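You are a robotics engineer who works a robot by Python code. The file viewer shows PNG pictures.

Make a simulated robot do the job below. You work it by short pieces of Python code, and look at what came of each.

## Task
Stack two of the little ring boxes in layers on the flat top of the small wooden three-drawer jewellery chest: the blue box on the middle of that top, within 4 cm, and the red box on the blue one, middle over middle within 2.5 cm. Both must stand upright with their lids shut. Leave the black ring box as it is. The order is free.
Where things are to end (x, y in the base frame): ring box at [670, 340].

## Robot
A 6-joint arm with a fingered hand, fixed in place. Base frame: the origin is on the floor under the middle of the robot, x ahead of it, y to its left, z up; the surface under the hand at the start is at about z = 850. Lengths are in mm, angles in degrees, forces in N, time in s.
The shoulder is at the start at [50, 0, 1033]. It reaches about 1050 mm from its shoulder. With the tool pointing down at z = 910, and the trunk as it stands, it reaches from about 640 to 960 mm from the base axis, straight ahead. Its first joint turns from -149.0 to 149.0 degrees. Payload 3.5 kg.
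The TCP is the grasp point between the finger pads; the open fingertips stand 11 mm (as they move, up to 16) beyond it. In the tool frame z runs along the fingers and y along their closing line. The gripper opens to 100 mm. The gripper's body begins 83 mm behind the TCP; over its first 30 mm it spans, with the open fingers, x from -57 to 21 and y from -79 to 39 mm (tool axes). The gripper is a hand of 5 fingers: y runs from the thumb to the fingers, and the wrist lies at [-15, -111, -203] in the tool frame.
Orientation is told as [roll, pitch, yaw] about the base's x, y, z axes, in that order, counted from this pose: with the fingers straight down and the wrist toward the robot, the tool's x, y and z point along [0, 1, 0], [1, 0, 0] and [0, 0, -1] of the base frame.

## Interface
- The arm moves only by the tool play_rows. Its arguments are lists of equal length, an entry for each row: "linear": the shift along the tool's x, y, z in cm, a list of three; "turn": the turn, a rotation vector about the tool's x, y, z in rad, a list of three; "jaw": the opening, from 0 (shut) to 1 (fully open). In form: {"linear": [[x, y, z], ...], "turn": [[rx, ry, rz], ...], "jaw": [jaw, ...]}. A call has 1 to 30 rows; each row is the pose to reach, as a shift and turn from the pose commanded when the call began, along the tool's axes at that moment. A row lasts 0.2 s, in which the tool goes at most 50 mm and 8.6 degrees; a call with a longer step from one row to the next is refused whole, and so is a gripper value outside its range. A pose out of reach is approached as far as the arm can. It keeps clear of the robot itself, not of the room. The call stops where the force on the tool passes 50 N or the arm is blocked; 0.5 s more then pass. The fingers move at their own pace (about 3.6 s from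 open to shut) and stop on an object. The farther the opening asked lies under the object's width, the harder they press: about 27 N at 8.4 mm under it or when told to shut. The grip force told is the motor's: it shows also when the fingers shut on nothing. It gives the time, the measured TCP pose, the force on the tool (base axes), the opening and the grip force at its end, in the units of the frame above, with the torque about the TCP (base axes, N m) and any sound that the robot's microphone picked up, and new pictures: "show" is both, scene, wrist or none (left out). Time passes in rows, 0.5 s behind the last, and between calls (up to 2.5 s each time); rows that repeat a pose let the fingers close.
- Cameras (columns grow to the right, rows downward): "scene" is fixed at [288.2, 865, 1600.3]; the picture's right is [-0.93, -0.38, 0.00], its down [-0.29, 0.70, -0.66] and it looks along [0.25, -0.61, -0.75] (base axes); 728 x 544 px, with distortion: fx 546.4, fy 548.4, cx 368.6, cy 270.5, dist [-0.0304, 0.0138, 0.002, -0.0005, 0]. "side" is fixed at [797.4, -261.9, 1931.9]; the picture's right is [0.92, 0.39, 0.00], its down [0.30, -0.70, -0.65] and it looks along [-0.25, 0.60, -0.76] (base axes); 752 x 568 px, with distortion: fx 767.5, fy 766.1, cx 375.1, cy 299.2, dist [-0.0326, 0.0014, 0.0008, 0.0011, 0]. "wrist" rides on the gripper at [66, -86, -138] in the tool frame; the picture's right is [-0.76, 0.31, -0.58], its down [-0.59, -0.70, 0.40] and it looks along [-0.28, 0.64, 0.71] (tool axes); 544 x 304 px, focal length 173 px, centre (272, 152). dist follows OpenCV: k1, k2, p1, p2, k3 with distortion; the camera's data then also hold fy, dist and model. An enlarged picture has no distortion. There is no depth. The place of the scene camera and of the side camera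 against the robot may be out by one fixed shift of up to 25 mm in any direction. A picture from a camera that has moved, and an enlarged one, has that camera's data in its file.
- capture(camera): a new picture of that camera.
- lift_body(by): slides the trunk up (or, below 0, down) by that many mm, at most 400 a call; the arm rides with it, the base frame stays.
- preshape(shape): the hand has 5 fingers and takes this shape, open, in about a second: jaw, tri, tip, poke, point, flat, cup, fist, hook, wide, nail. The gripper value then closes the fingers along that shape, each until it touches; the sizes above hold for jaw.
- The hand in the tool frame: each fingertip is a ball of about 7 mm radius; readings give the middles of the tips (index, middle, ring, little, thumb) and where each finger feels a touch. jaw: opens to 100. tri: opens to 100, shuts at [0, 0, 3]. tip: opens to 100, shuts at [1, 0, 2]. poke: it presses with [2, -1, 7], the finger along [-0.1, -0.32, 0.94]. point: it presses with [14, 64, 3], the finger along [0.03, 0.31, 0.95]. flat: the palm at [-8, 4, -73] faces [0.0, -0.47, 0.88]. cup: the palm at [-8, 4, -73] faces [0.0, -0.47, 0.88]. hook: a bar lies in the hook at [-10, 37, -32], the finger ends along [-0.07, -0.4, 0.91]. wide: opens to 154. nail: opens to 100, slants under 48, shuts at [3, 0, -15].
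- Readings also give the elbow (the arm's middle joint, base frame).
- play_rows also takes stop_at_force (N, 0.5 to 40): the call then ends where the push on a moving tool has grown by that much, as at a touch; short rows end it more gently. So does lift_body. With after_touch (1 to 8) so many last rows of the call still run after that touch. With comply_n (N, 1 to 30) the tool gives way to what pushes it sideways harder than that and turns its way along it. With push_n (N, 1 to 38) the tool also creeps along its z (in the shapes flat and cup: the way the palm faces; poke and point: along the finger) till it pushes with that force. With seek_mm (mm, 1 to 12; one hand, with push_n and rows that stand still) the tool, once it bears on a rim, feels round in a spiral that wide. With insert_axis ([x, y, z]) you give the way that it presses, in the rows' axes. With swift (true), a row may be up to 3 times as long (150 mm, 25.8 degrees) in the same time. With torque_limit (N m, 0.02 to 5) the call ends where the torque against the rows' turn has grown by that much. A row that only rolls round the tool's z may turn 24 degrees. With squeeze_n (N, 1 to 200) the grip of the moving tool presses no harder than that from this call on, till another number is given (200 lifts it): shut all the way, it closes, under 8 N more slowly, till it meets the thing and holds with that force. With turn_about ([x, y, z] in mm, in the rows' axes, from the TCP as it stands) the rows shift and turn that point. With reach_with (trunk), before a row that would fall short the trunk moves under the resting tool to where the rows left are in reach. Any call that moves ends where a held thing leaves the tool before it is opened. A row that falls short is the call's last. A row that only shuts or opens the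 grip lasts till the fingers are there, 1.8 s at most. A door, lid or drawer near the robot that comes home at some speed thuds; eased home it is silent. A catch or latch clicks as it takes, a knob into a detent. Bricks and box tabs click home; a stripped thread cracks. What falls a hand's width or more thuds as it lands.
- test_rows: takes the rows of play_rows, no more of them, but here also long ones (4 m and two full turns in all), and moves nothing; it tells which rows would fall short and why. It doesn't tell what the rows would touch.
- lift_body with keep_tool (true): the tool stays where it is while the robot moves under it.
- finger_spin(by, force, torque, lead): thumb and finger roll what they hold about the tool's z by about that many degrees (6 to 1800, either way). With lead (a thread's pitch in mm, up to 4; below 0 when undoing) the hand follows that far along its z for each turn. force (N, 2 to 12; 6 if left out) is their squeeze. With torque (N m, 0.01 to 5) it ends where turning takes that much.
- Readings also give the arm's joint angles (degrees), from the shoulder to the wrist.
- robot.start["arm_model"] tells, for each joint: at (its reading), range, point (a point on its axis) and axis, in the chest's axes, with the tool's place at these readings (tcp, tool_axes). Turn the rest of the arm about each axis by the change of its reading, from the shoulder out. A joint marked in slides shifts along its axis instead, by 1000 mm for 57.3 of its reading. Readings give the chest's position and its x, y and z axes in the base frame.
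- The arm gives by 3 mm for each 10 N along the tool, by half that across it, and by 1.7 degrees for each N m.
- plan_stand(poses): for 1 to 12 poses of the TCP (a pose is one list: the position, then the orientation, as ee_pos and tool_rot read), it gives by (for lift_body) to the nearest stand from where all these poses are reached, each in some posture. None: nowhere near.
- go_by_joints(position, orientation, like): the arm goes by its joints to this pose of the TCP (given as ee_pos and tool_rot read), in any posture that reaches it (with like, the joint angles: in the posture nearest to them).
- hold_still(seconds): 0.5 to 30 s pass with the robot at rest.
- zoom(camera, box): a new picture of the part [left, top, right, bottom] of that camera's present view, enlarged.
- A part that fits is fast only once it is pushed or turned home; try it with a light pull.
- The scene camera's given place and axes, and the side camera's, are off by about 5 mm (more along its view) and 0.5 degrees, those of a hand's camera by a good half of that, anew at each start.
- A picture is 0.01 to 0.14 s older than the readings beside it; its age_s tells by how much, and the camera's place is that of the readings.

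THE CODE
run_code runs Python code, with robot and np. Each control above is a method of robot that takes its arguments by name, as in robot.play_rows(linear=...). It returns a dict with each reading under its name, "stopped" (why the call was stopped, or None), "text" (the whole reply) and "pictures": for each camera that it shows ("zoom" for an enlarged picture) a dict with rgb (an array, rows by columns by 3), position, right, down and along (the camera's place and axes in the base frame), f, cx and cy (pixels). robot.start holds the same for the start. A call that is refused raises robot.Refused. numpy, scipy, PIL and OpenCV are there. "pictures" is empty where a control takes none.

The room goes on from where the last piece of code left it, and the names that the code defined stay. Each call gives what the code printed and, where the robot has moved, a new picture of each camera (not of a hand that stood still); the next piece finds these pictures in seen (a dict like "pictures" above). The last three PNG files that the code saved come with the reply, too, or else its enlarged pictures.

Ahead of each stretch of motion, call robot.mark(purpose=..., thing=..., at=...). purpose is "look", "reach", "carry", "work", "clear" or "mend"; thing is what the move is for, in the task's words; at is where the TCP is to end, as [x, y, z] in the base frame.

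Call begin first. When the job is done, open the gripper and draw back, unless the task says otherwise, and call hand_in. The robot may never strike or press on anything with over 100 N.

Request:
begin()

```text
The code runs in /workdir/runs/start0.
time: 0.0
ee_pos: [366.2, 408.4, 1198.1]
tool_rot: [-0.1, -0.1, 0.0]
force: [0.1, -0.3, 0.6]
wrist_torque: [-0.02, -0.03, 0.02]
opening: 99.8
gripper_force: 0.0
shape: jaw
fingertips: [[6.4, 55.7, -0.8], [-11.5, 57.9, 4.2], [-27.8, 56.8, 0.3], [-42.8, 52.6, -21.4], [0.0, -58.2, 3.7]]
joint angles: [-62.3, 129.9, 0.0, 5.5, -33.9, -107.3, 45.4]
elbow: [219.4, 324.5, 1338.8]
trunk travel left (down, up): [-528.0, 182.0]
chest position: [-0.4, 1.9, 1032.6]
chest axes: [[1.0, 0.0, 0.0], [0.0, 1.0, -0.0016], [0.0, 0.0016, 1.0]]
at 0 s; pictures: scene, wrist, side
```

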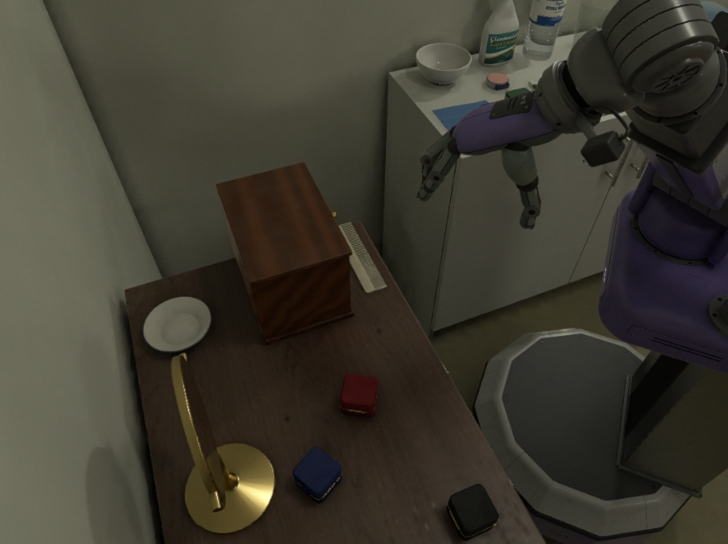

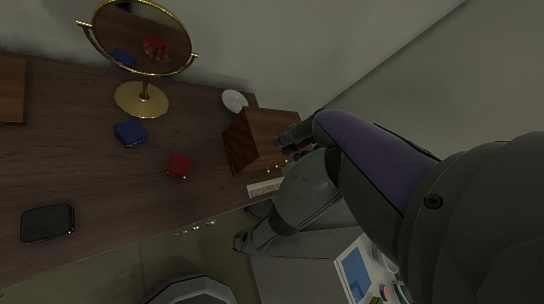

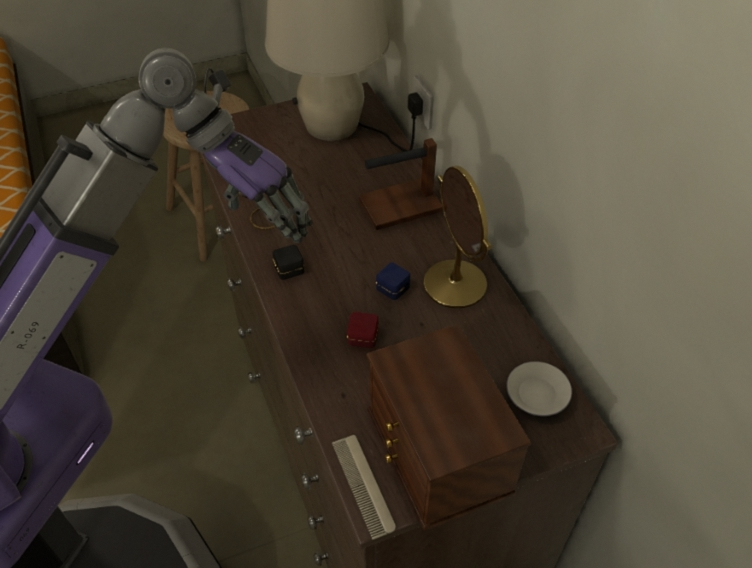

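```python
s=robot.start
print(s.keys())
for k,v in s.items():
    if k not in('pictures','text'): print(k,v)
for c,p in s['pictures'].items():
    print(c,{k:(v if k!='rgb' else v.shape) for k,v in p.items()})
from PIL import Image
def save(p,n): Image.fromarray(np.asarray(p['rgb']).astype('uint8')).save(n)
z1=robot.zoom(camera='scene',box=[280,360,400,510]);print(z1['text'])
z2=robot.zoom(camera='side',box=[330,250,430,360])
for z in(z1,z2): print({k:(v if k!='rgb' else v.shape) for k,v in z['pictures']['zoom'].items()})
```

```text
dict_keys(['stopped', 'text', 'time', 'ee_pos', 'tool_rot', 'force', 'wrist_torque', 'opening', 'gripper_force', 'shape', 'fingertips', 'joint angles', 'elbow', 'trunk travel left (down, up)', 'chest position', 'chest axes', 'pictures', 'arm_model'])
stopped None
time 0.0
ee_pos [366.2, 408.4, 1198.1]
tool_rot [-0.1, -0.1, 0.0]
force [0.1, -0.3, 0.6]
wrist_torque [-0.02, -0.03, 0.02]
opening 99.8
gripper_force 0.0
shape jaw
fingertips [[6.4, 55.7, -0.8], [-11.5, 57.9, 4.2], [-27.8, 56.8, 0.3], [-42.8, 52.6, -21.4], [0.0, -58.2, 3.7]]
joint angles [-62.3, 129.9, 0.0, 5.5, -33.9, -107.3, 45.4]
elbow [219.4, 324.5, 1338.8]
trunk travel left (down, up) [-528.0, 182.0]
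chest position [-0.4, 1.9, 1032.6]
chest axes [[1.0, 0.0, 0.0], [0.0, 1.0, -0.0016], [0.0, 0.0016, 1.0]]
arm_model {'at': [-62.31, 129.9, 0.0, 5.47, -33.91, -107.28, 45.41], 'range': [[-147.0, 147.0], [38.0, 138.0], [0.0, 0.0], [0.0, 19.0], [-164.0, 164.0], [-115.0, 115.0], [-172.0, 172.0]], 'point': [[50.0, -1.5, -129.7], [50.0, -1.7, 0.3], [178.4, 242.5, 231.6], [219.6, 320.9, 305.8], [219.6, 320.9, 305.8], [255.2, 388.7, 370.0], [294.3, 388.8, 318.1]], 'axis': [[0.0, 0.0016, -1.0], [0.8855, -0.4647, -0.0008], [0.0, 0.0, 0.0], [0.3565, 0.6783, 0.6425], [0.3565, 0.6783, 0.6425], [0.5686, -0.7032, 0.4269], [0.602, 0.002, -0.7985]], 'slides': [False, False, False, True, False, False, False], 'tcp': [366.5, 404.2, 167.2], 'tool_axes': [[0.0, 1.0, 0.0026], [1.0, 0.0, 0.0002], [0.0002, 0.0026, -1.0]]}
scene {'position': array([ 288.2,  865. , 1600.3]), 'right': array([-0.9251, -0.3797,  0.    ]), 'down': array([-0.2854,  0.6954, -0.6595]), 'along': array([ 0.2504, -0.6101, -0.7517]), 'f': 546.4, 'cx': 368.6, 'cy': 270.5, 'fy': 548.4, 'dist': array([-0.0304,  0.0138,  0.002 , -0.0005,  0.    ]), 'model': 'radial', 'age_s': 0.072, 'rgb': (544, 728, 3)}
wrist {'position': array([ 279.8,  473.6, 1336.1]), 'right': array([ 0.3059, -0.7563,  0.5784]), 'down': array([-0.7037, -0.5888, -0.3976]), 'along': array([ 0.6413, -0.2854, -0.7123]), 'f': 173.2, 'cx': 272.0, 'cy': 152.0, 'age_s': 0.084, 'rgb': (304, 544, 3)}
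side {'position': array([ 797.4, -261.9, 1931.9]), 'right': array([0.9214, 0.3886, 0.    ]), 'down': array([ 0.2957, -0.7011, -0.6489]), 'along': array([-0.2521,  0.5979, -0.7609]), 'f': 767.5, 'cx': 375.1, 'cy': 299.2, 'fy': 766.1, 'dist': array([-0.0326,  0.0014,  0.0008,  0.0011,  0.    ]), 'model': 'radial', 'age_s': 0.092, 'rgb': (568, 752, 3)}
3.61 times; it has an f, cx and cy of its own
{'position': array([ 288.2,  865. , 1600.3]), 'right': array([-0.9251, -0.3797,  0.    ]), 'down': array([-0.2854,  0.6954, -0.6595]), 'along': array([ 0.2504, -0.6101, -0.7517]), 'f': 1973.8, 'cx': 467.4, 'cy': -322.1, 'age_s': 0.072, 'rgb': (543, 728, 3)}
{'position': array([ 797.4, -261.9, 1931.9]), 'right': array([0.9214, 0.3886, 0.    ]), 'down': array([ 0.2957, -0.7011, -0.6489]), 'along': array([-0.2521,  0.5979, -0.7609]), 'f': 3948.5, 'cx': 350.8, 'cy': 253.8, 'age_s': 0.092, 'rgb': (567, 752, 3)}
at 0 s; pictures: 002_zoom.png, 003_zoom.png
```

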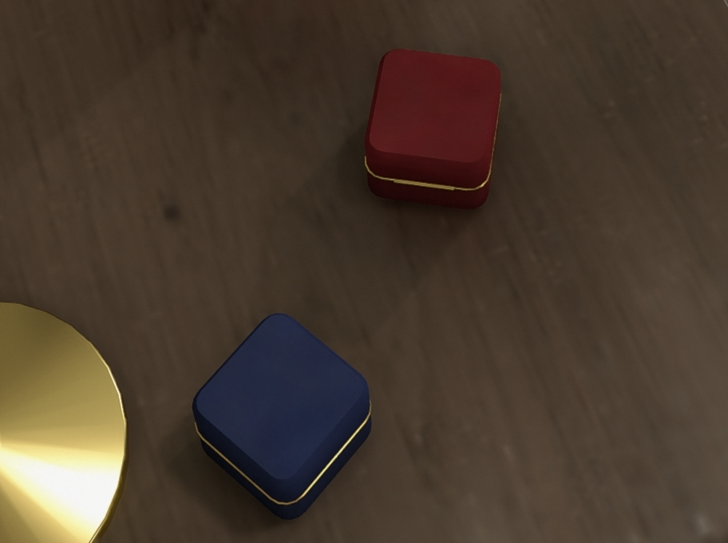

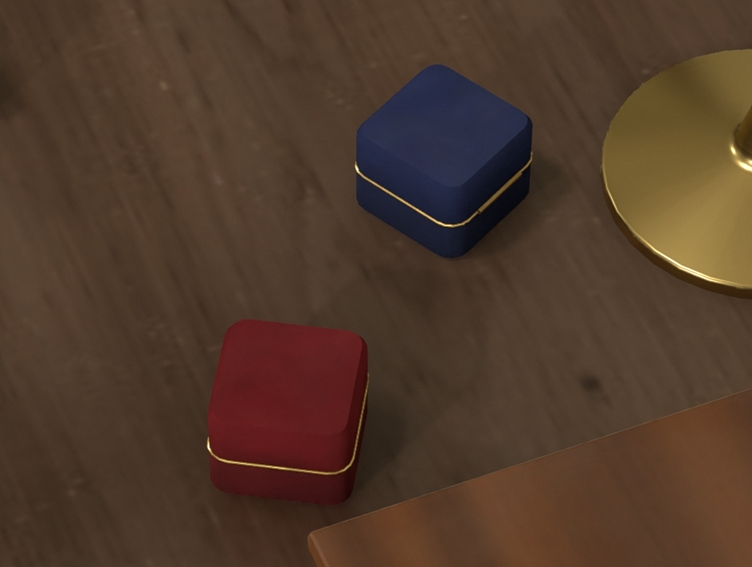

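```python
Z1=z1['pictures']['zoom'];Z2=z2['pictures']['zoom']
Z3=robot.zoom(camera='scene',box=[190,150,400,350])['pictures']['zoom']
Z4=robot.zoom(camera='side',box=[340,315,560,535])['pictures']['zoom']
Z5=robot.zoom(camera='wrist',box=[100,80,320,200])['pictures']['zoom']
for z in(Z3,Z4,Z5): print({k:(v if k!='rgb' else v.shape) for k,v in z.items()})
```

```text
{'position': array([ 288.2,  865. , 1600.3]), 'right': array([-0.9251, -0.3797,  0.    ]), 'down': array([-0.2854,  0.6954, -0.6595]), 'along': array([ 0.2504, -0.6101, -0.7517]), 'f': 1481.6, 'cx': 564.5, 'cy': 327.6, 'age_s': 0.072, 'rgb': (543, 728, 3)}
{'position': array([ 797.4, -261.9, 1931.9]), 'right': array([0.9214, 0.3886, 0.    ]), 'down': array([ 0.2957, -0.7011, -0.6489]), 'along': array([-0.2521,  0.5979, -0.7609]), 'f': 1967.4, 'cx': 183.3, 'cy': -40.6, 'age_s': 0.092, 'rgb': (567, 752, 3)}
{'position': array([ 279.8,  473.6, 1336.1]), 'right': array([ 0.3059, -0.7563,  0.5784]), 'down': array([-0.7037, -0.5888, -0.3976]), 'along': array([ 0.6413, -0.2854, -0.7123]), 'f': 428.3, 'cx': 425.3, 'cy': 181.7, 'age_s': 0.084, 'rgb': (304, 544, 3)}
at 0 s; pictures: 004_zoom.png, 005_zoom.png, 006_zoom.png
```

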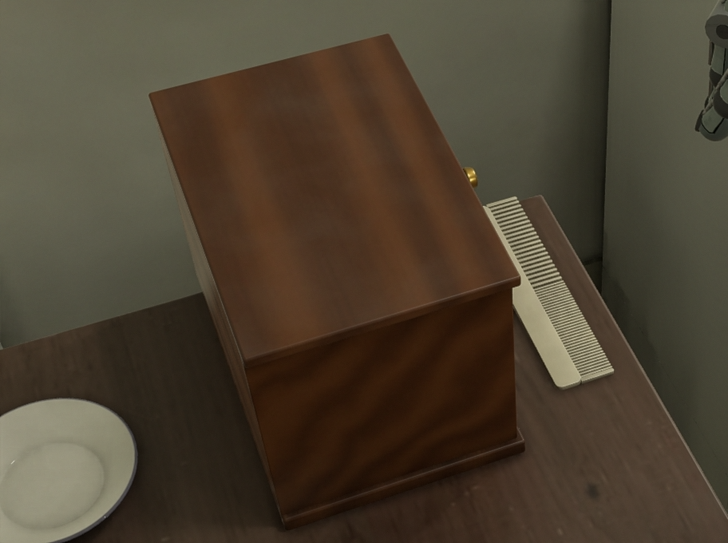

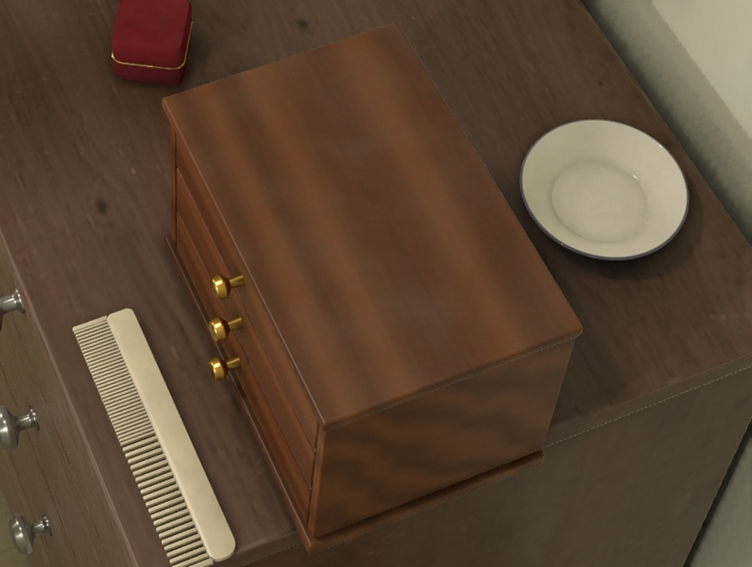

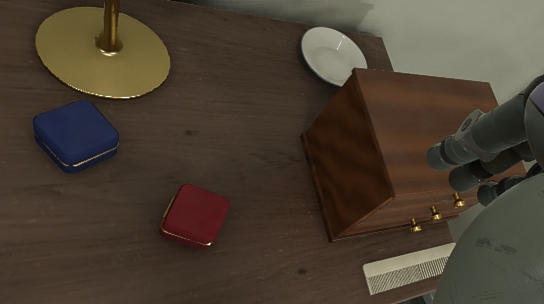

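```python
def ray(p,uv):
    d=p['along']+p['right']*(uv[0]-p['cx'])/p['f']+p['down']*(uv[1]-p['cy'])/p.get('fy',p['f'])
    return np.array(p['position'],float),d/np.linalg.norm(d)
def proj(p,X):
    d=np.asarray(X,float)-p['position']
    return np.stack([p['cx']+p['f']*(d@p['right'])/(d@p['along']),p['cy']+p.get('fy',p['f'])*(d@p['down'])/(d@p['along'])],-1)
def tri(obs):
    A=np.zeros((3,3));b=np.zeros(3);R=[ray(*o) for o in obs]
    for o,d in R:
        M=np.eye(3)-np.outer(d,d);A+=M;b+=M@o
    X=np.linalg.solve(A,b)
    return X.round(1),[round(float(np.linalg.norm(np.cross(X-o,d))),1) for o,d in R]
def onz(p,uv,z):
    o,d=ray(p,uv);return (o+d*(z-o[2])/d[2]).round(1)
pts={'+x-y':[(Z3,(149,94)),(Z4,(582,329)),(Z5,(489,82))],
'-x-y':[(Z3,(388,34)),(Z4,(325,424))],
'-x+y':[(Z3,(520,278)),(Z4,(162,99)),(Z5,(394,196))],
'+x+y':[(Z3,(245,360)),(Z4,(396,24)),(Z5,(354,68))],
'knot1':[(Z1,(171,212)),(Z2,(590,383)),(Z5,(190,132))],
'knot2':[(Z3,(593,491)),(Z4,(101,206)),(Z5,(302,271))],
'red':[(Z1,(435,106)),(Z2,(288,377)),(Z5,(196,212))],
'blue':[(Z1,(282,396)),(Z2,(444,125)),(Z5,(75,131))]}
for k,o in pts.items():
    print(k,tri(o[:2]),tri(o) if len(o)>2 else '', tri([o[0],o[2]]) if len(o)>2 else '',tri(o[1:]) if len(o)>2 else '')
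```

```text
+x-y (array([ 789.3,  307.5, 1012.1]), [2.6, 2.6]) (array([ 789.9,  311.1, 1013.1]), [1.6, 5.7, 6.0]) (array([ 782.4,  319. , 1021.9]), [1.2, 1.2]) (array([ 790. ,  312. , 1011.5]), [5.7, 5.7])
-x-y (array([ 681.6,  200.9, 1013.6]), [0.7, 0.7])   
-x+y (array([ 521.5,  360.5, 1008.5]), [0.0, 0.0]) (array([ 523.9,  363.9, 1011.7]), [3.6, 5.0, 7.9]) (array([ 515.9,  375. , 1028.3]), [2.4, 2.4]) (array([ 526. ,  364.1, 1011.5]), [6.3, 6.3])
+x+y (array([ 629.9,  467.8, 1007.8]), [1.4, 1.4]) (array([ 631. ,  469.3, 1011.7]), [1.9, 4.8, 5.7]) (array([ 627.4,  473.3, 1018.7]), [2.5, 2.5]) (array([ 631.6,  468.4, 1013.2]), [5.1, 5.1])
knot1 (array([539.7, 569. , 847. ]), [1.3, 1.3]) (array([543. , 568.8, 853.3]), [4.6, 5.4, 8.1]) (array([542.7, 571.3, 858.8]), [5.8, 5.8]) (array([544. , 564.8, 859.7]), [5.9, 5.9])
knot2 (array([471.4, 372.6, 849.5]), [0.1, 0.1]) (array([475.2, 374.7, 853.7]), [4.7, 4.9, 8.7]) (array([471. , 383.7, 871.2]), [5.2, 5.2]) (array([477.7, 374.2, 855.4]), [6.6, 6.6])
red (array([451.6, 502.4, 884. ]), [0.4, 0.4]) (array([454.8, 503.7, 888.4]), [4.4, 4.1, 7.4]) (array([452.9, 507.3, 898.4]), [5.0, 5.0]) (array([457.1, 502.6, 890.8]), [5.4, 5.4])
blue (array([457. , 632.1, 882.2]), [0.2, 0.2]) (array([460.2, 631.4, 886.6]), [4.3, 3.3, 6.4]) (array([460.8, 632.6, 888.9]), [5.2, 5.2]) (array([461.7, 626.9, 893.3]), [3.8, 3.8])
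at 0 s; pictures: none, as the robot has not moved
```

```python
from scipy.spatial.transform import Rotation as Rot
from PIL import ImageDraw
R0=np.array([[0,1,0],[1,0,0],[0,0,-1.]]).T
def Rm(rpy): return Rot.from_euler('xyz',rpy,degrees=True).as_matrix()@R0
def tipsw(r): return np.array(r['ee_pos'])+np.array(r['fingertips'])@Rm(r['tool_rot']).T
T=tipsw(s);print(T)
Z6=robot.zoom(camera='scene',box=[405,130,555,240])['pictures']['zoom']
Z7=robot.zoom(camera='side',box=[210,160,330,250])['pictures']['zoom']
def mark(p,P,n,r=7):
    im=Image.fromarray(np.asarray(p['rgb']).astype('uint8'));im=im.point(lambda v:int(255*(v/255)**0.7));d=ImageDraw.Draw(im)
    for X in P:
        u,v=proj(p,X);rr=r*p['f']/((X-p['position'])@p['along'])
        d.ellipse([u-rr,v-rr,u+rr,v+rr],outline='red')
    im.save(n)
mark(Z6,T,'a.png');mark(Z7,T,'b.png');mark(Z5,T,'c.png')
print(proj(Z6,T),proj(Z7,T),proj(Z5,T))
```

```text
[[ 421.8985384   414.80138651 1198.98604227]
 [ 424.10720715  396.89268714 1194.02113855]
 [ 423.0003524   380.59951874 1197.94765562]
 [ 418.76243954  365.63741522 1219.66643902]
 [ 308.00654635  408.39354229 1194.29843316]]
[[ 28.40544761 310.78740755]
 [ 43.46083216 278.59503899]
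 [ 71.15375973 226.26828663]
 [114.92200221 120.9951714 ]
 [517.25205672 436.52891182]] [[657.58258571 376.05015536]
 [632.44483738 447.42906322]
 [593.70281805 481.76142901]
 [537.1689134  449.36497747]
 [193.742548   273.81592954]] [[443.28123131 159.0790133 ]
 [464.98184648 181.91220319]
 [492.9363883  199.31933295]
 [545.25230935 207.1923623 ]
 [350.42279013 414.73850257]]
at 0 s; pictures: a.png, b.png, c.png
```

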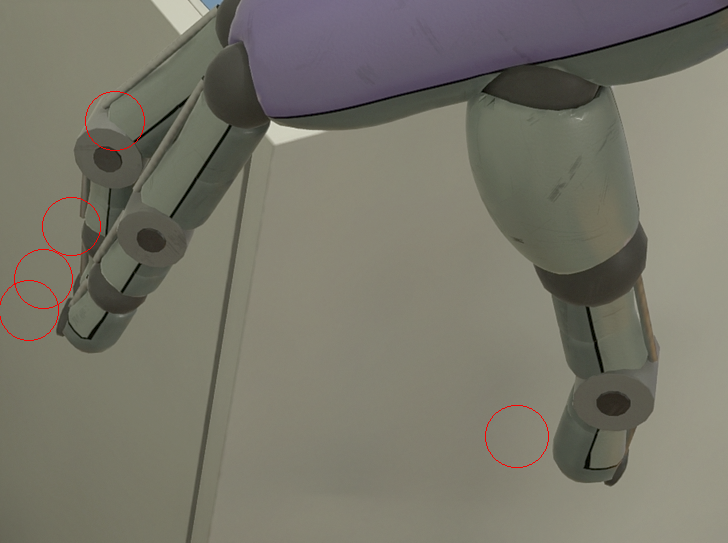

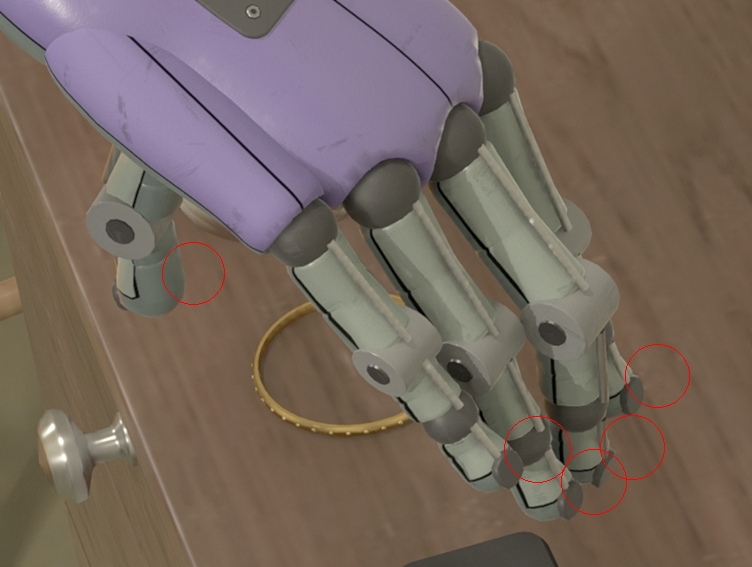

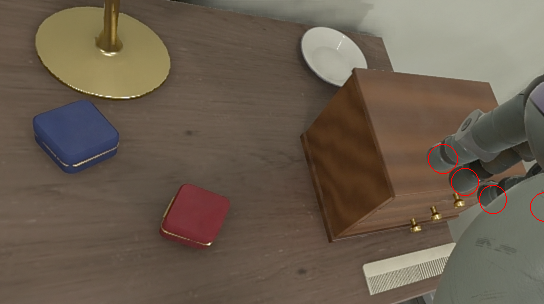

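```python
from scipy.optimize import least_squares
for z,n in((Z1,'scene'),(Z3,'scene'),(Z6,'scene'),(Z2,'side'),(Z4,'side'),(Z7,'side'),(Z5,'wrist')): z['cam']=n
known=[(Z6,(93,323),T[0]),(Z6,(586,450),T[4]),(Z7,(150,285),T[4]),(Z7,(579,455),T[1]),(Z7,(545,490),T[2]),(Z7,(484,460),T[3]),(Z5,(440,158),T[0]),(Z5,(462,179),T[1])]
def corr(p,x):
    q=dict(p);i={'scene':0,'side':1,'wrist':2}[p['cam']]
    dt=x[3+6*i:6+6*i];dr=x[6+6*i:9+6*i]
    C=np.array([p['right'],p['down'],p['along']]).T
    C2=C@Rot.from_rotvec(np.radians(dr)).as_matrix()
    q['position']=p['position']+C@dt+(x[:3] if i<2 else 0)
    q['right'],q['down'],q['along']=C2.T
    return q
def BA(pts,known):
    names=list(pts)
    def res(x):
        r=[x[:3]/15]
        for i in range(3):
            k=0.55 if i==2 else 1
            r+= [x[3+6*i:6+6*i]/(np.array([3,3,5])*k),x[6+6*i:9+6*i]/(0.35*k)]
        for j,n in enumerate(names):
            X=x[21+3*j:24+3*j]
            for p,uv in pts[n]:
                q=corr(p,x);r.append((proj(q,X)-uv)/(1.0 if p['cam']=='wrist' else 2.))
        for p,uv,X in known:
            q=corr(p,x);r.append((proj(q,X)-uv)*((X-q['position'])@q['along'])/p['f']/1.0)
        return np.concatenate(r)
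    x0=np.concatenate([np.zeros(21)]+[tri(pts[n])[0] for n in names])
    o=least_squares(res,x0);x=o.x
    sd=np.sqrt(np.diag(np.linalg.inv(o.jac.T@o.jac)))
    print('cost',o.cost,x[:21].round(2))
    out={}
    for j,n in enumerate(names): out[n]=x[21+3*j:24+3*j];print(n,out[n].round(1),sd[21+3*j:24+3*j].round(1))
    return x,out
X,P=BA(pts,known)
print(np.mean([P[k] for k in list(P)[:4]],0))
Z8=robot.zoom(camera='scene',box=[325,365,395,425])['pictures']['zoom'];Z8['cam']='scene'
Z9=robot.zoom(camera='scene',box=[282,442,352,507])['pictures']['zoom'];Z9['cam']='scene'
```

```text
cost 11.692989408875734 [15.67 -0.17  3.47 -0.63  0.66  6.22 -0.3   0.18 -0.2  -0.05 -2.03 -3.44
  0.09 -0.1  -0.09  1.26  0.65 -2.58 -0.    0.03  0.12]
+x-y [ 800.9  312.1 1011. ] [2.3 1.6 2.2]
-x-y [ 693.5  205.3 1012.3] [1.8 1.7 2.4]
-x+y [ 533.   365.3 1010.2] [1.2 1.1 1.7]
+x+y [ 641.1  471.5 1010.3] [1.7 1.3 1.9]
knot1 [551.1 571.4 852.1] [1.6 1.5 2.9]
knot2 [483.2 376.4 852.2] [1.4 1.3 2.9]
red [462.9 505.9 887.8] [1.2 1.2 2.5]
blue [468.2 634.  887.4] [1.3 1.6 2.8]
[ 667.14306154  338.56475279 1010.96283282]
at 0 s; pictures: 009_zoom.png, 010_zoom.png
```

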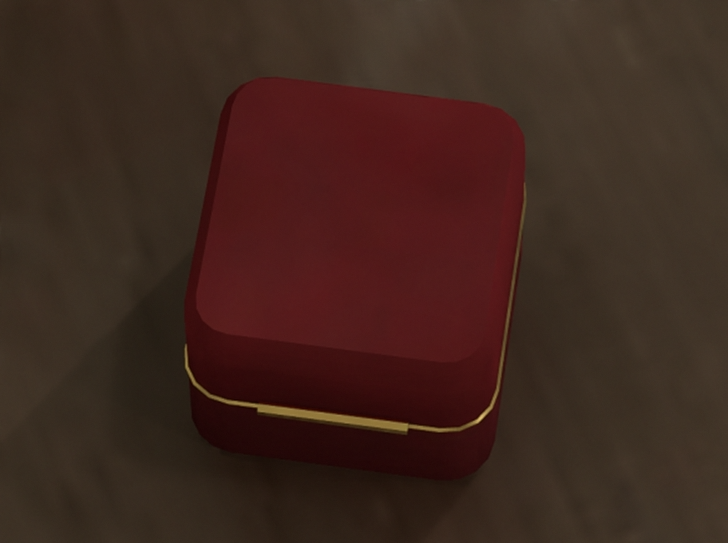

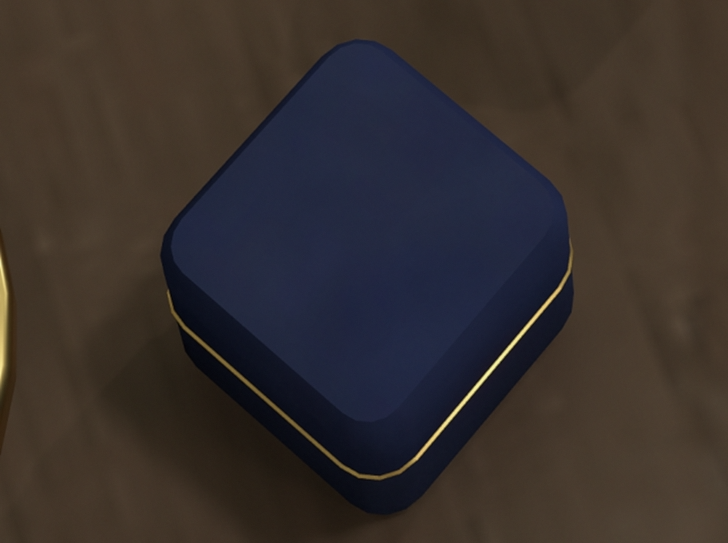

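```python
import cv2
def rect(p,c,z,half=45,sc=5,x=None):
    q=corr(p,X if x is None else x)
    g=np.arange(-half*sc,half*sc)/sc
    xx,yy=np.meshgrid(c[0]+g,c[1]-g)
    uv=proj(q,np.stack([xx,yy,np.full_like(xx,z)],-1)).astype('float32')
    im=cv2.remap(np.asarray(p['rgb']).astype('uint8'),uv[...,0],uv[...,1],cv2.INTER_LINEAR)
    return (255*(im/255.)**0.6).astype('uint8')
rows=[np.hstack([rect(p,P['red'],887.8) for p in(Z8,Z2,Z5)]),np.hstack([rect(p,P['blue'],887.4) for p in(Z9,Z2,Z5)])]
Image.fromarray(np.vstack(rows)).save('a.png')
# seam fit
def gold(p,box):
    im=np.asarray(p['rgb']).astype(int)
    m=(im[...,0]>105)&(im[...,1]>85)&(im[...,2]<im[...,1]*0.75)
    v,u=np.nonzero(m);k=(u>box[0])&(u<box[2])&(v>box[1])&(v<box[3])
    return np.c_[u[k],v[k]]
def back(q,uv,z):
    d=q['along']+np.outer((uv[:,0]-q['cx'])/q['f'],q['right'])+np.outer((uv[:,1]-q['cy'])/q['f'],q['down'])
    return q['position']+d*((z-q['position'][2])/d[:,2])[:,None]
def sdf(Pt,x):
    a=np.radians(x[3]);d=(Pt[:,:2]-x[:2])@np.array([[np.cos(a),-np.sin(a)],[np.sin(a),np.cos(a)]])
    qq=np.abs(d)-(np.array(x[4:6])/2-x[6])
    return np.linalg.norm(np.maximum(qq,0),axis=1)+np.minimum(qq.max(1),0)-x[6]
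def seamfit(obs,x0):
    G=[(corr(p,X),gold(p,b)) for p,b in obs]
    o=least_squares(lambda x:np.concatenate([sdf(back(q,uv,x[2]),x)*np.sqrt(300/len(uv)) for q,uv in G]),x0,loss='soft_l1',f_scale=0.4)
    print([len(g[1]) for g in G],o.x.round(1),o.fun.std());return o.x
sr=seamfit([(Z8,(150,100,560,480)),(Z2,(195,330,380,500))],[463,506,870,15,50,50,9])
sb=seamfit([(Z9,(150,100,600,500)),(Z2,(345,120,540,250))],[468,634,870,-28,50,50,9])
```

```text
[1815, 429] [463.5 505.5 870.7  14.3  50.4  51.1   8.8] 0.15229169931984513
[1894, 466] [469.1 634.1 870.3 -16.6  50.5  50.8   8.7] 0.12570790618928604
at 0 s; pictures: a.png
```

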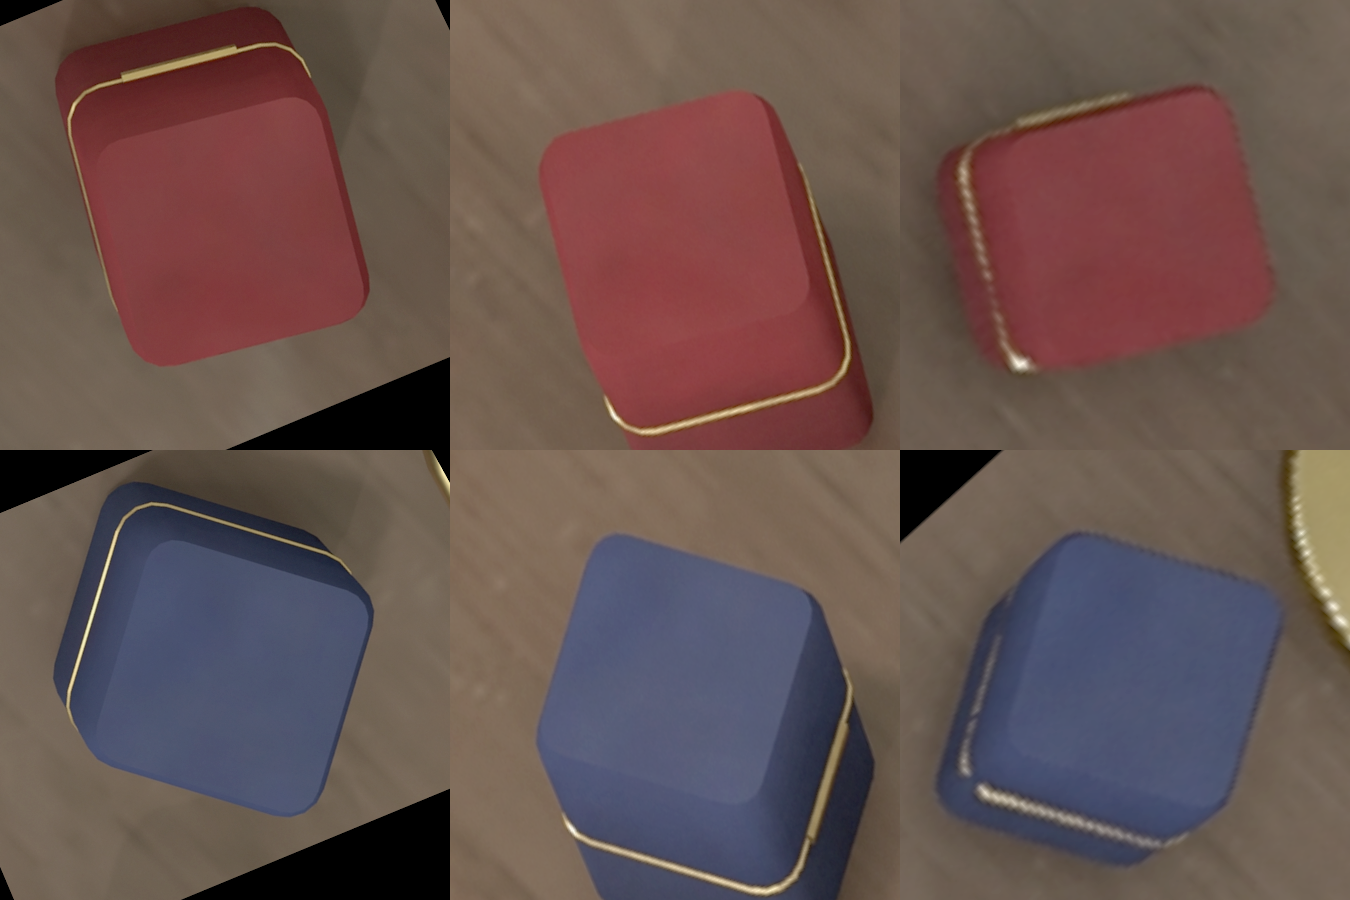

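```python
Z10=robot.zoom(camera='scene',box=[140,340,340,544])['pictures']['zoom'];Z10['cam']='scene'
Z11=robot.zoom(camera='side',box=[360,155,520,315])['pictures']['zoom'];Z11['cam']='side'
am=s['arm_model'];CP=np.array(s['chest position']);CA=np.array(s['chest axes']).T
def fk(q,dz=0):
    p=np.array(am['tcp']);R=np.array(am['tool_axes']).T
    for i in reversed(range(7)):
        ax=np.array(am['axis'][i]);d=q[i]-am['at'][i]
        if not ax.any():continue
        if am['slides'][i]: p=p+ax*d*1000/57.3
        else:
            Q=Rot.from_rotvec(ax/np.linalg.norm(ax)*np.radians(d)).as_matrix();o=np.array(am['point'][i])
            p=o+Q@(p-o);R=Q@R
    return CP+CA@p+[0,0,dz],CA@R
def ik(p,rpy,q0=None,dz=0):
    q0=np.array(am['at'] if q0 is None else q0)
    def r(q):
        a,R=fk(q,dz);return np.r_[a-p,200*Rot.from_matrix(R@Rm(rpy).T).as_rotvec(),q[2]]
    o=least_squares(r,q0);return o.x.round(1),round(o.cost,2)
cur=dict(p=np.array(s['ee_pos']),R=Rm(s['tool_rot']))
def rows_of(poses,c=None):
    c=c or cur
    L=[(c['R'].T@(np.array(p)-c['p'])/10).tolist() for p,R in poses]
    Tn=[Rot.from_matrix(c['R'].T@R).as_rotvec().tolist() for p,R in poses]
    return L,Tn
for n,p,ys in(('blue',[469,634,869],(-16.6,73.4)),('blue up',[469,634,1060],(-16.6,73.4)),('red',[463.5,505.5,869],(14.3,104.3)),('red up',[463.5,505.5,1100],(14.3,)),('place',[669,339,1030],(-16.6,14.3,44.5,73.4)),('place up',[669,339,1150],(-16.6,14.3,44.5,73.4))):
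    for y in ys:
        L,Tn=rows_of([(p,Rm([0,0,y]))])
        print(n,y,ik(p,[0,0,y]),robot.test_rows(linear=L,turn=Tn,jaw=[1])['text'])
```

```text
blue -16.6 (array([-64.7,  93.1,   0. ,  13.8, -36.6, -87.2,  81.1]), np.float64(0.0)) every row is in reach
fingertips at the last pose, as now bent (base frame): [[523.0, 623.0, 870.0], [520.0, 606.0, 866.0], [515.0, 590.0, 870.0], [507.0, 577.0, 891.0], [413.0, 650.0, 867.0]]
blue 73.4 (array([-52.4,  93.4,   0. ,  10.4,  14.5, -59.1, -24.6]), np.float64(0.0)) every row is in reach
fingertips at the last pose, as now bent (base frame): [[479.0, 688.0, 870.0], [496.0, 685.0, 866.0], [512.0, 680.0, 870.0], [525.0, 672.0, 891.0], [452.0, 578.0, 867.0]]
blue up -16.6 (array([-64.7, 107.7,  -0. ,  15.8, -37. , -99. ,  72.4]), np.float64(0.0)) every row is in reach
fingertips at the last pose, as now bent (base frame): [[523.0, 623.0, 1061.0], [521.0, 606.0, 1057.0], [516.0, 590.0, 1061.0], [508.0, 576.0, 1082.0], [413.0, 649.0, 1058.0]]
blue up 73.4 (array([-52.4, 109.2,  -0. ,  12.5,  12.9, -74.5, -20.5]), np.float64(0.0)) every row is in reach
fingertips at the last pose, as now bent (base frame): [[479.0, 687.0, 1061.0], [496.0, 684.0, 1057.0], [512.0, 679.0, 1061.0], [525.0, 671.0, 1082.0], [452.0, 577.0, 1058.0]]
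red 14.3 (array([-56.2,  94. ,   0. ,   4.5, -25.9, -67. ,  46.4]), np.float64(0.0)) every row is in reach
fingertips at the last pose, as now bent (base frame): [[515.0, 524.0, 870.0], [521.0, 508.0, 866.0], [525.0, 492.0, 870.0], [525.0, 476.0, 891.0], [407.0, 490.0, 867.0]]
red 104.3 (array([-41.3,  93.7,   0. ,   7.4,  33.3, -77.2, -65.7]), np.float64(0.0)) every row is in reach
fingertips at the last pose, as now bent (base frame): [[444.0, 557.0, 870.0], [460.0, 563.0, 866.0], [476.0, 567.0, 870.0], [492.0, 567.0, 891.0], [478.0, 449.0, 867.0]]
red up 14.3 (array([-56.2, 115.9,  -0. ,   8. , -23.8, -86.9,  37. ]), np.float64(0.0)) every row is in reach
fingertips at the last pose, as now bent (base frame): [[515.0, 524.0, 1101.0], [521.0, 508.0, 1097.0], [526.0, 491.0, 1101.0], [526.0, 476.0, 1122.0], [407.0, 490.0, 1098.0]]
place -16.6 (array([-35. , 107.9,   0. ,   9.9, -28.3, -83.6,  48.7]), np.float64(0.0)) every row is in reach
fingertips at the last pose, as now bent (base frame): [[723.0, 328.0, 1030.0], [720.0, 311.0, 1026.0], [716.0, 295.0, 1030.0], [707.0, 281.0, 1051.0], [613.0, 354.0, 1027.0]]
place 14.3 (array([-29.9, 108.6,   0. ,   8.4,  -9.8, -72.9,  15.5]), np.float64(0.0)) every row is in reach
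fingertips at the last pose, as now bent (base frame): [[721.0, 357.0, 1030.0], [727.0, 341.0, 1026.0], [731.0, 325.0, 1030.0], [731.0, 309.0, 1051.0], [613.0, 324.0, 1027.0]]
place 44.5 (array([-24.4, 108.3,   0. ,   9. ,  12.4, -73.4, -19.9]), np.float64(0.0)) every row is in reach
fingertips at the last pose, as now bent (base frame): [[704.0, 381.0, 1030.0], [717.0, 370.0, 1026.0], [729.0, 358.0, 1030.0], [737.0, 344.0, 1051.0], [628.0, 297.0, 1027.0]]
place 73.4 (array([-20.7, 107.3,  -0. ,  11.1,  28.8, -83.6, -49.8]), np.float64(0.0)) every row is in reach
fingertips at the last pose, as now bent (base frame): [[679.0, 392.0, 1030.0], [696.0, 389.0, 1026.0], [712.0, 384.0, 1030.0], [725.0, 376.0, 1051.0], [652.0, 282.0, 1027.0]]
place up -16.6 (array([-35. , 117.3,   0. ,  12.5, -28.2, -91.9,  44.2]), np.float64(0.0)) every row is in reach
fingertips at the last pose, as now bent (base frame): [[724.0, 328.0, 1150.0], [721.0, 311.0, 1146.0], [716.0, 294.0, 1150.0], [708.0, 281.0, 1171.0], [614.0, 354.0, 1147.0]]
place up 14.3 (array([-29.9, 118.3,  -0. ,  11.2,  -9.4, -82.4,  13.9]), np.float64(0.0)) every row is in reach
fingertips at the last pose, as now bent (base frame): [[721.0, 357.0, 1150.0], [727.0, 341.0, 1146.0], [731.0, 325.0, 1150.0], [731.0, 309.0, 1171.0], [613.0, 323.0, 1147.0]]
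place up 44.5 (array([-24.4, 117.9,  -0. ,  11.7,  12. , -82.8, -17.8]), np.float64(0.0)) every row is in reach
fingertips at the last pose, as now bent (base frame): [[704.0, 380.0, 1150.0], [717.0, 370.0, 1146.0], [729.0, 358.0, 1150.0], [737.0, 344.0, 1171.0], [628.0, 297.0, 1147.0]]
place up 73.4 (array([-20.7, 116.4,  -0. ,  13.7,  28.6, -91.6, -45.4]), np.float64(0.0)) every row is in reach
fingertips at the last pose, as now bent (base frame): [[679.0, 392.0, 1150.0], [696.0, 389.0, 1146.0], [712.0, 384.0, 1150.0], [726.0, 376.0, 1171.0], [653.0, 282.0, 1147.0]]
at 0 s; pictures: scene, wrist, side, 011_zoom.png, 012_zoom.png
```

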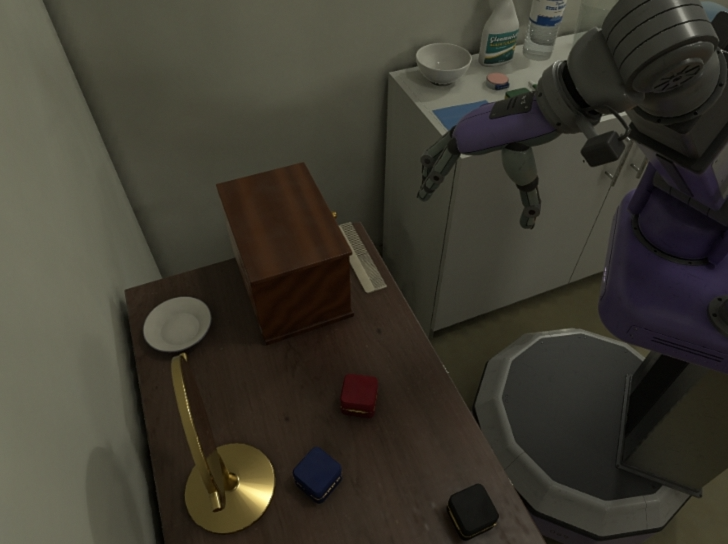

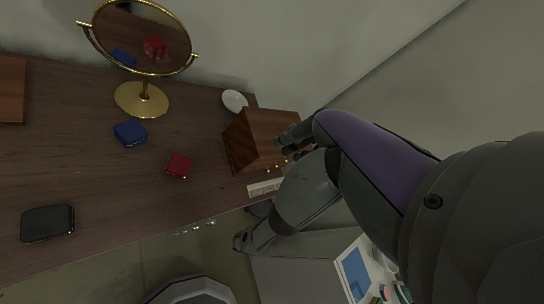

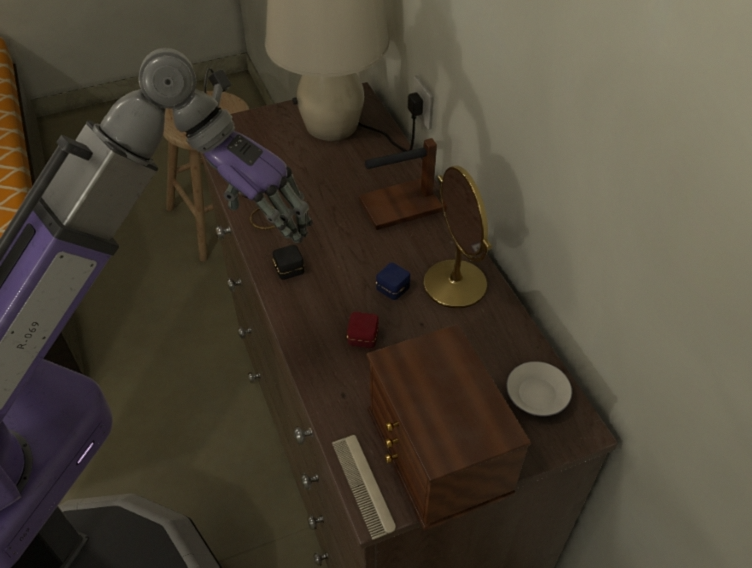

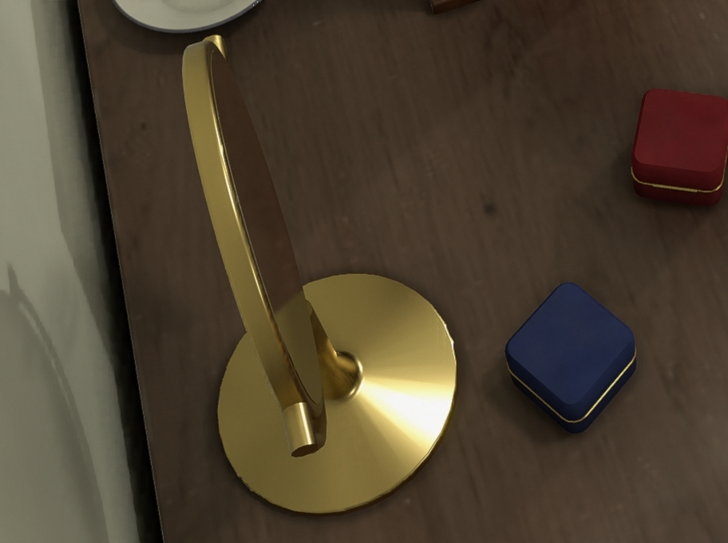

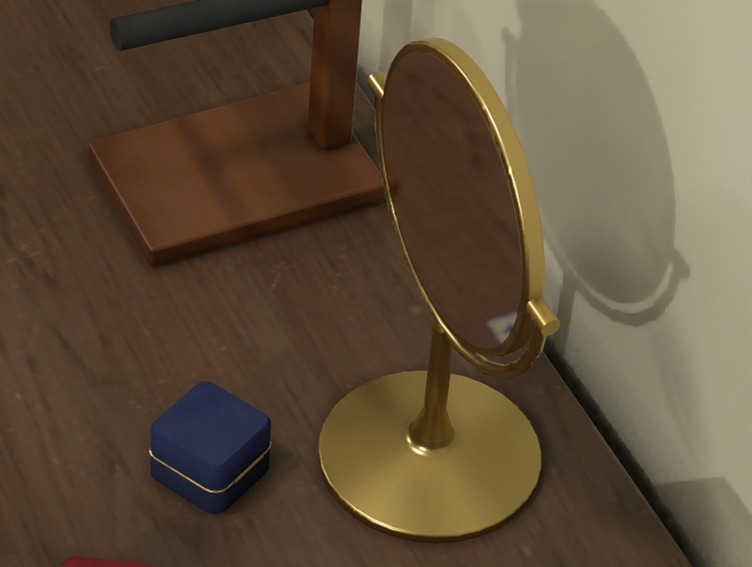

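```python
a,b=corr(Z10,X),corr(Z11,X)
print('base',tri([(a,(338,392)),(b,(430,453))]))
print([onz(a,uv,856) for uv in((456,365),(355,274),(218,410),(320,513))])
print('pin+y',tri([(a,(303,450)),(b,(375,78))]),'pin-y',tri([(a,(213,40)),(b,(551,327))]))
print('black',tri([(corr(dict(s['pictures']['scene'],cam='scene'),X),(473,508)),(corr(dict(s['pictures']['side'],cam='side'),X),(288,257))]))
print('bar end',onz(b,(118,35),1000),onz(b,(153,252),860),onz(b,(90,147),860))
```

```text
base (array([574.2, 690.4, 852.7]), [0.3, 0.3])
[array([524.9, 656.5, 856. ]), array([598. , 634.5, 856. ]), array([624.1, 721.8, 856. ]), array([550.8, 743.6, 856. ])]
pin+y (array([ 506.9,  756.3, 1040.2]), [0.8, 0.8]) pin-y (array([ 641.5,  621. , 1041.1]), [0.2, 0.2])
black (array([266.8, 601.1, 883.7]), [0.3, 0.3])
bar end [ 353.5  780.5 1000. ] [379.6 767.7 860. ] [310.5 835.2 860. ]
at 0 s; pictures: none, as the robot has not moved
```

```python
from scipy.spatial.transform import Slerp
from math import comb
cur['jaw']=1.0
def path(ctrl,rpy,jaw=None,step=38,n=None,turn=(0,0.85)):
    C=np.array([cur['p']]+[np.array(c,float) for c in ctrl]);m=len(C)-1
    t=np.linspace(0,1,400)
    B=sum(comb(m,i)*np.outer((1-t)**(m-i)*t**i,C[i]) for i in range(m+1))
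    S=np.r_[0,np.cumsum(np.linalg.norm(np.diff(B,axis=0),axis=1))]
    R1=Rm(rpy);ang=np.degrees(Rot.from_matrix(cur['R'].T@R1).magnitude())
    n=n or int(max(2,np.ceil(1.5*S[-1]/step),np.ceil(1.5*ang/(turn[1]-turn[0])/7.5)))
    u=np.arange(1,n+1)/n;e=3*u**2-2*u**3
    sl=Slerp([0,1],Rot.from_matrix([cur['R'],R1]))
    poses=[(np.array([np.interp(k*S[-1],S,B[:,j]) for j in range(3)]),sl(np.clip((k-turn[0])/(turn[1]-turn[0]),0,1)).as_matrix()) for k in e]
    j=cur['jaw'] if jaw is None else jaw
    return poses,[j]*n
def play(poses,jaws,**kw):
    L,Tn=rows_of(poses)
    r=robot.play_rows(linear=L,turn=Tn,jaw=[float(j) for j in jaws],**kw)
    if r['stopped']: cur.update(p=np.array(r['ee_pos']),R=Rm(r['tool_rot']))
    else: cur.update(p=np.array(poses[-1][0]),R=poses[-1][1])
    cur['jaw']=jaws[-1]
    print(r['text']);return r
yb=-16.6
gb=np.array([469.1,634.1,869])+Rm([0,0,yb])[:,0]*2.0
robot.mark(purpose='reach',thing='blue ring box',at=gb.round(1).tolist())
r=robot.preshape(shape='tri');print(r['text'])
ps,js=path([[gb[0]-15,gb[1]-30,1080],[gb[0],gb[1],1000],[gb[0],gb[1],915]],[0,0,yb],jaw=0.78)
r=play(ps,js)
```

```text
time: 0.9
ee_pos: [366.5, 408.7, 1198.4]
tool_rot: [-0.2, -0.1, 0.0]
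force: [-0.4, 0.1, 0.8]
wrist_torque: [0.01, 0.03, -0.01]
opening: 99.9
gripper_force: 0.0
shape: tri
fingertips: [[9.4, 55.4, -0.9], [-9.0, 56.6, 4.5], [-24.6, -15.6, -34.5], [-34.8, -14.2, -41.6], [0.0, -58.2, 3.7]]
joint angles: [-62.3, 129.9, 0.0, 5.5, -34.0, -107.3, 45.4]
elbow: [220.1, 323.5, 1338.9]
trunk travel left (down, up): [-528.0, 182.0]
chest position: [-0.5, 1.9, 1032.6]
chest axes: [[1.0, 0.0, 0.0001], [0.0, 1.0, -0.0016], [-0.0001, 0.0016, 1.0]]
time: 5.2
ee_pos: [470.0, 634.9, 916.5]
tool_rot: [0.0, 0.0, -16.6]
force: [0.9, 0.8, -0.1]
wrist_torque: [0.0, 0.0, 0.05]
opening: 78.5
gripper_force: 0.1
shape: tri
fingertips: [[9.1, 44.8, 4.1], [-8.4, 45.9, 3.5], [-22.7, -16.7, -41.0], [-34.3, -16.1, -49.2], [0.4, -46.7, 2.8]]
joint angles: [-64.6, 97.1, 0.0, 14.1, -36.4, -90.3, 78.7]
elbow: [315.9, 560.4, 1106.8]
joints allow a turn about the tool's z of: [40.0, -130.0]
trunk travel left (down, up): [-528.0, 182.0]
chest position: [0.4, 1.6, 1032.1]
chest axes: [[1.0, 0.0, -0.0002], [0.0, 1.0, -0.0022], [0.0002, 0.0022, 1.0]]
at 5 s; pictures: scene, wrist, side
```

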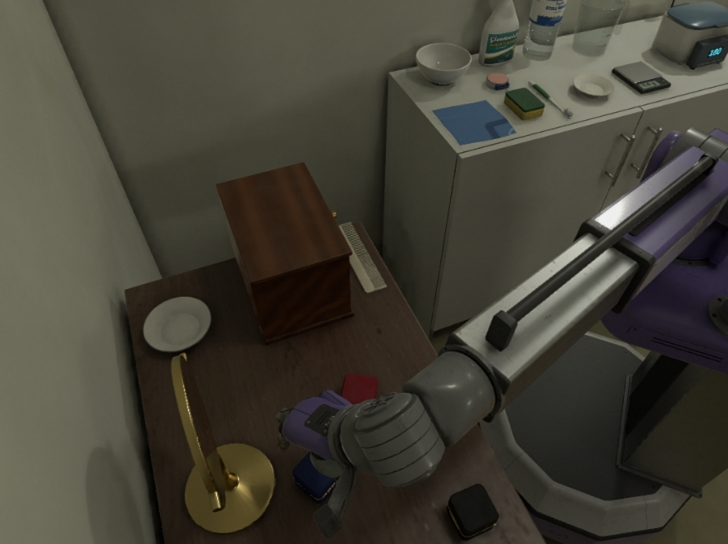

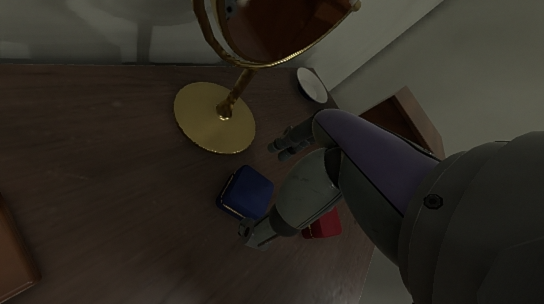

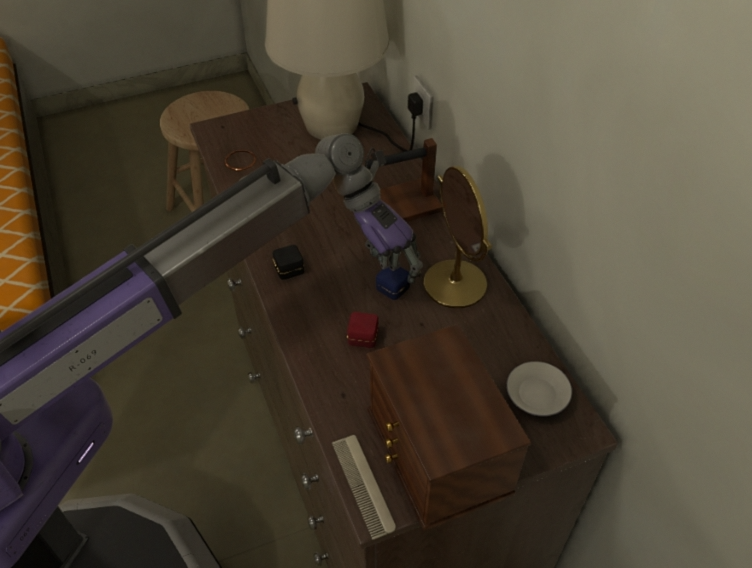

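```python
def outline(c,ang,z,w=50.5,rad=8.7):
    o=[]
    for k,(sx,sy) in enumerate(((1,1),(-1,1),(-1,-1),(1,-1))):
        for t in np.linspace(0,np.pi/2,6)+k*np.pi/2: o.append([sx*(w/2-rad)+rad*np.cos(t),sy*(w/2-rad)+rad*np.sin(t)])
    o=np.array(o+[o[0]]);a=np.radians(ang)
    o=o@np.array([[np.cos(a),np.sin(a)],[-np.sin(a),np.cos(a)]])+c[:2]
    return np.c_[o,np.full(len(o),z)]
def zoom(cam,box):
    z=robot.zoom(camera=cam,box=box)['pictures']['zoom'];z['cam']=cam;return z
def over(p,lines,tips,n):
    q=corr(p,X)
    im=Image.fromarray(np.asarray(p['rgb']).astype('uint8')).point(lambda v:int(255*(v/255)**0.55));d=ImageDraw.Draw(im)
    for l in lines: d.line([tuple(u) for u in proj(q,l)],fill='lime')
    for t in tips:
        u,v=proj(q,t);rr=7*q['f']/((t-q['position'])@q['along']);d.ellipse([u-rr,v-rr,u+rr,v+rr],outline='red')
    im.save(n)
W1=zoom('wrist',[190,130,330,255]);S1=zoom('side',[345,215,445,310])
ls=[outline(sb,sb[3],sb[2]),outline(sb,sb[3],887.4,46,7)]
over(W1,ls,tipsw(r),'a.png');over(S1,ls,tipsw(r),'b.png')
```

```text
at 5 s; pictures: a.png, b.png
```

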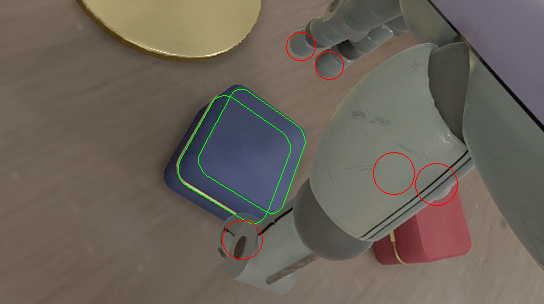

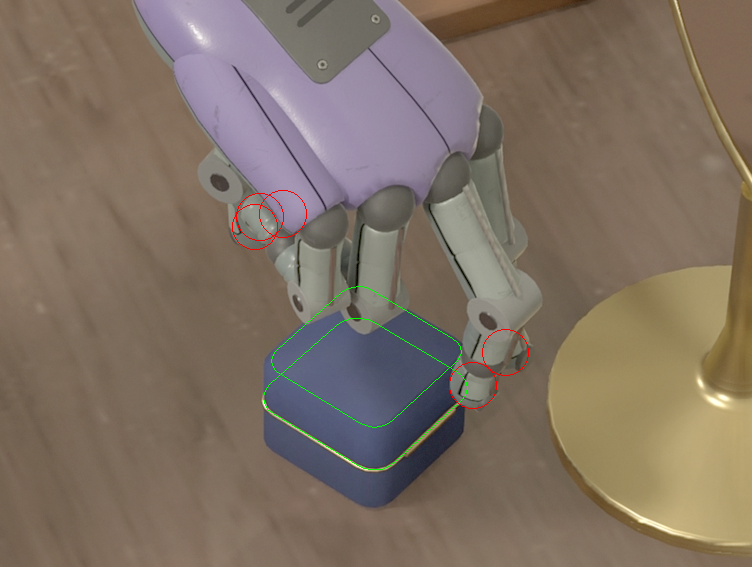

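```python
def ontool(p,uv,r,xv):
    o,d=ray(corr(p,X),uv);R=Rm(r['tool_rot']);o=R.T@(o-r['ee_pos']);d=R.T@d
    return (o+d*(xv-o[0])/d[0]).round(1)
for xv in(-30,-34,-38): print('ring PIP hub',ontool(S1,(353,313),r,xv))
for xv in(-44,-48,-52): print('little PIP hub',ontool(S1,(299,300),r,xv))
print('mid PIP',ontool(S1,(488,319),r,-18))
S2=zoom('side',[360,225,420,285])
Image.fromarray((255*(np.asarray(S2['rgb'])/255.)**0.55).astype('uint8')).save('b.png')
over(W1,[outline(sb,sb[3],z,49.5) for z in (850,)],[],'a.png')
over(Z9,[outline(sb,sb[3],z,49.5) for z in (850,853)],[],'c.png')
```

```text
ring PIP hub [-30.   16.3 -26.2]
ring PIP hub [-34.   19.4 -31.6]
ring PIP hub [-38.   22.5 -37.1]
little PIP hub [-44.    6.9 -37. ]
little PIP hub [-48.   10.2 -42.5]
little PIP hub [-52.   13.4 -48. ]
mid PIP [-18.   57.  -41.6]
at 5 s; pictures: b.png, a.png, c.png
```

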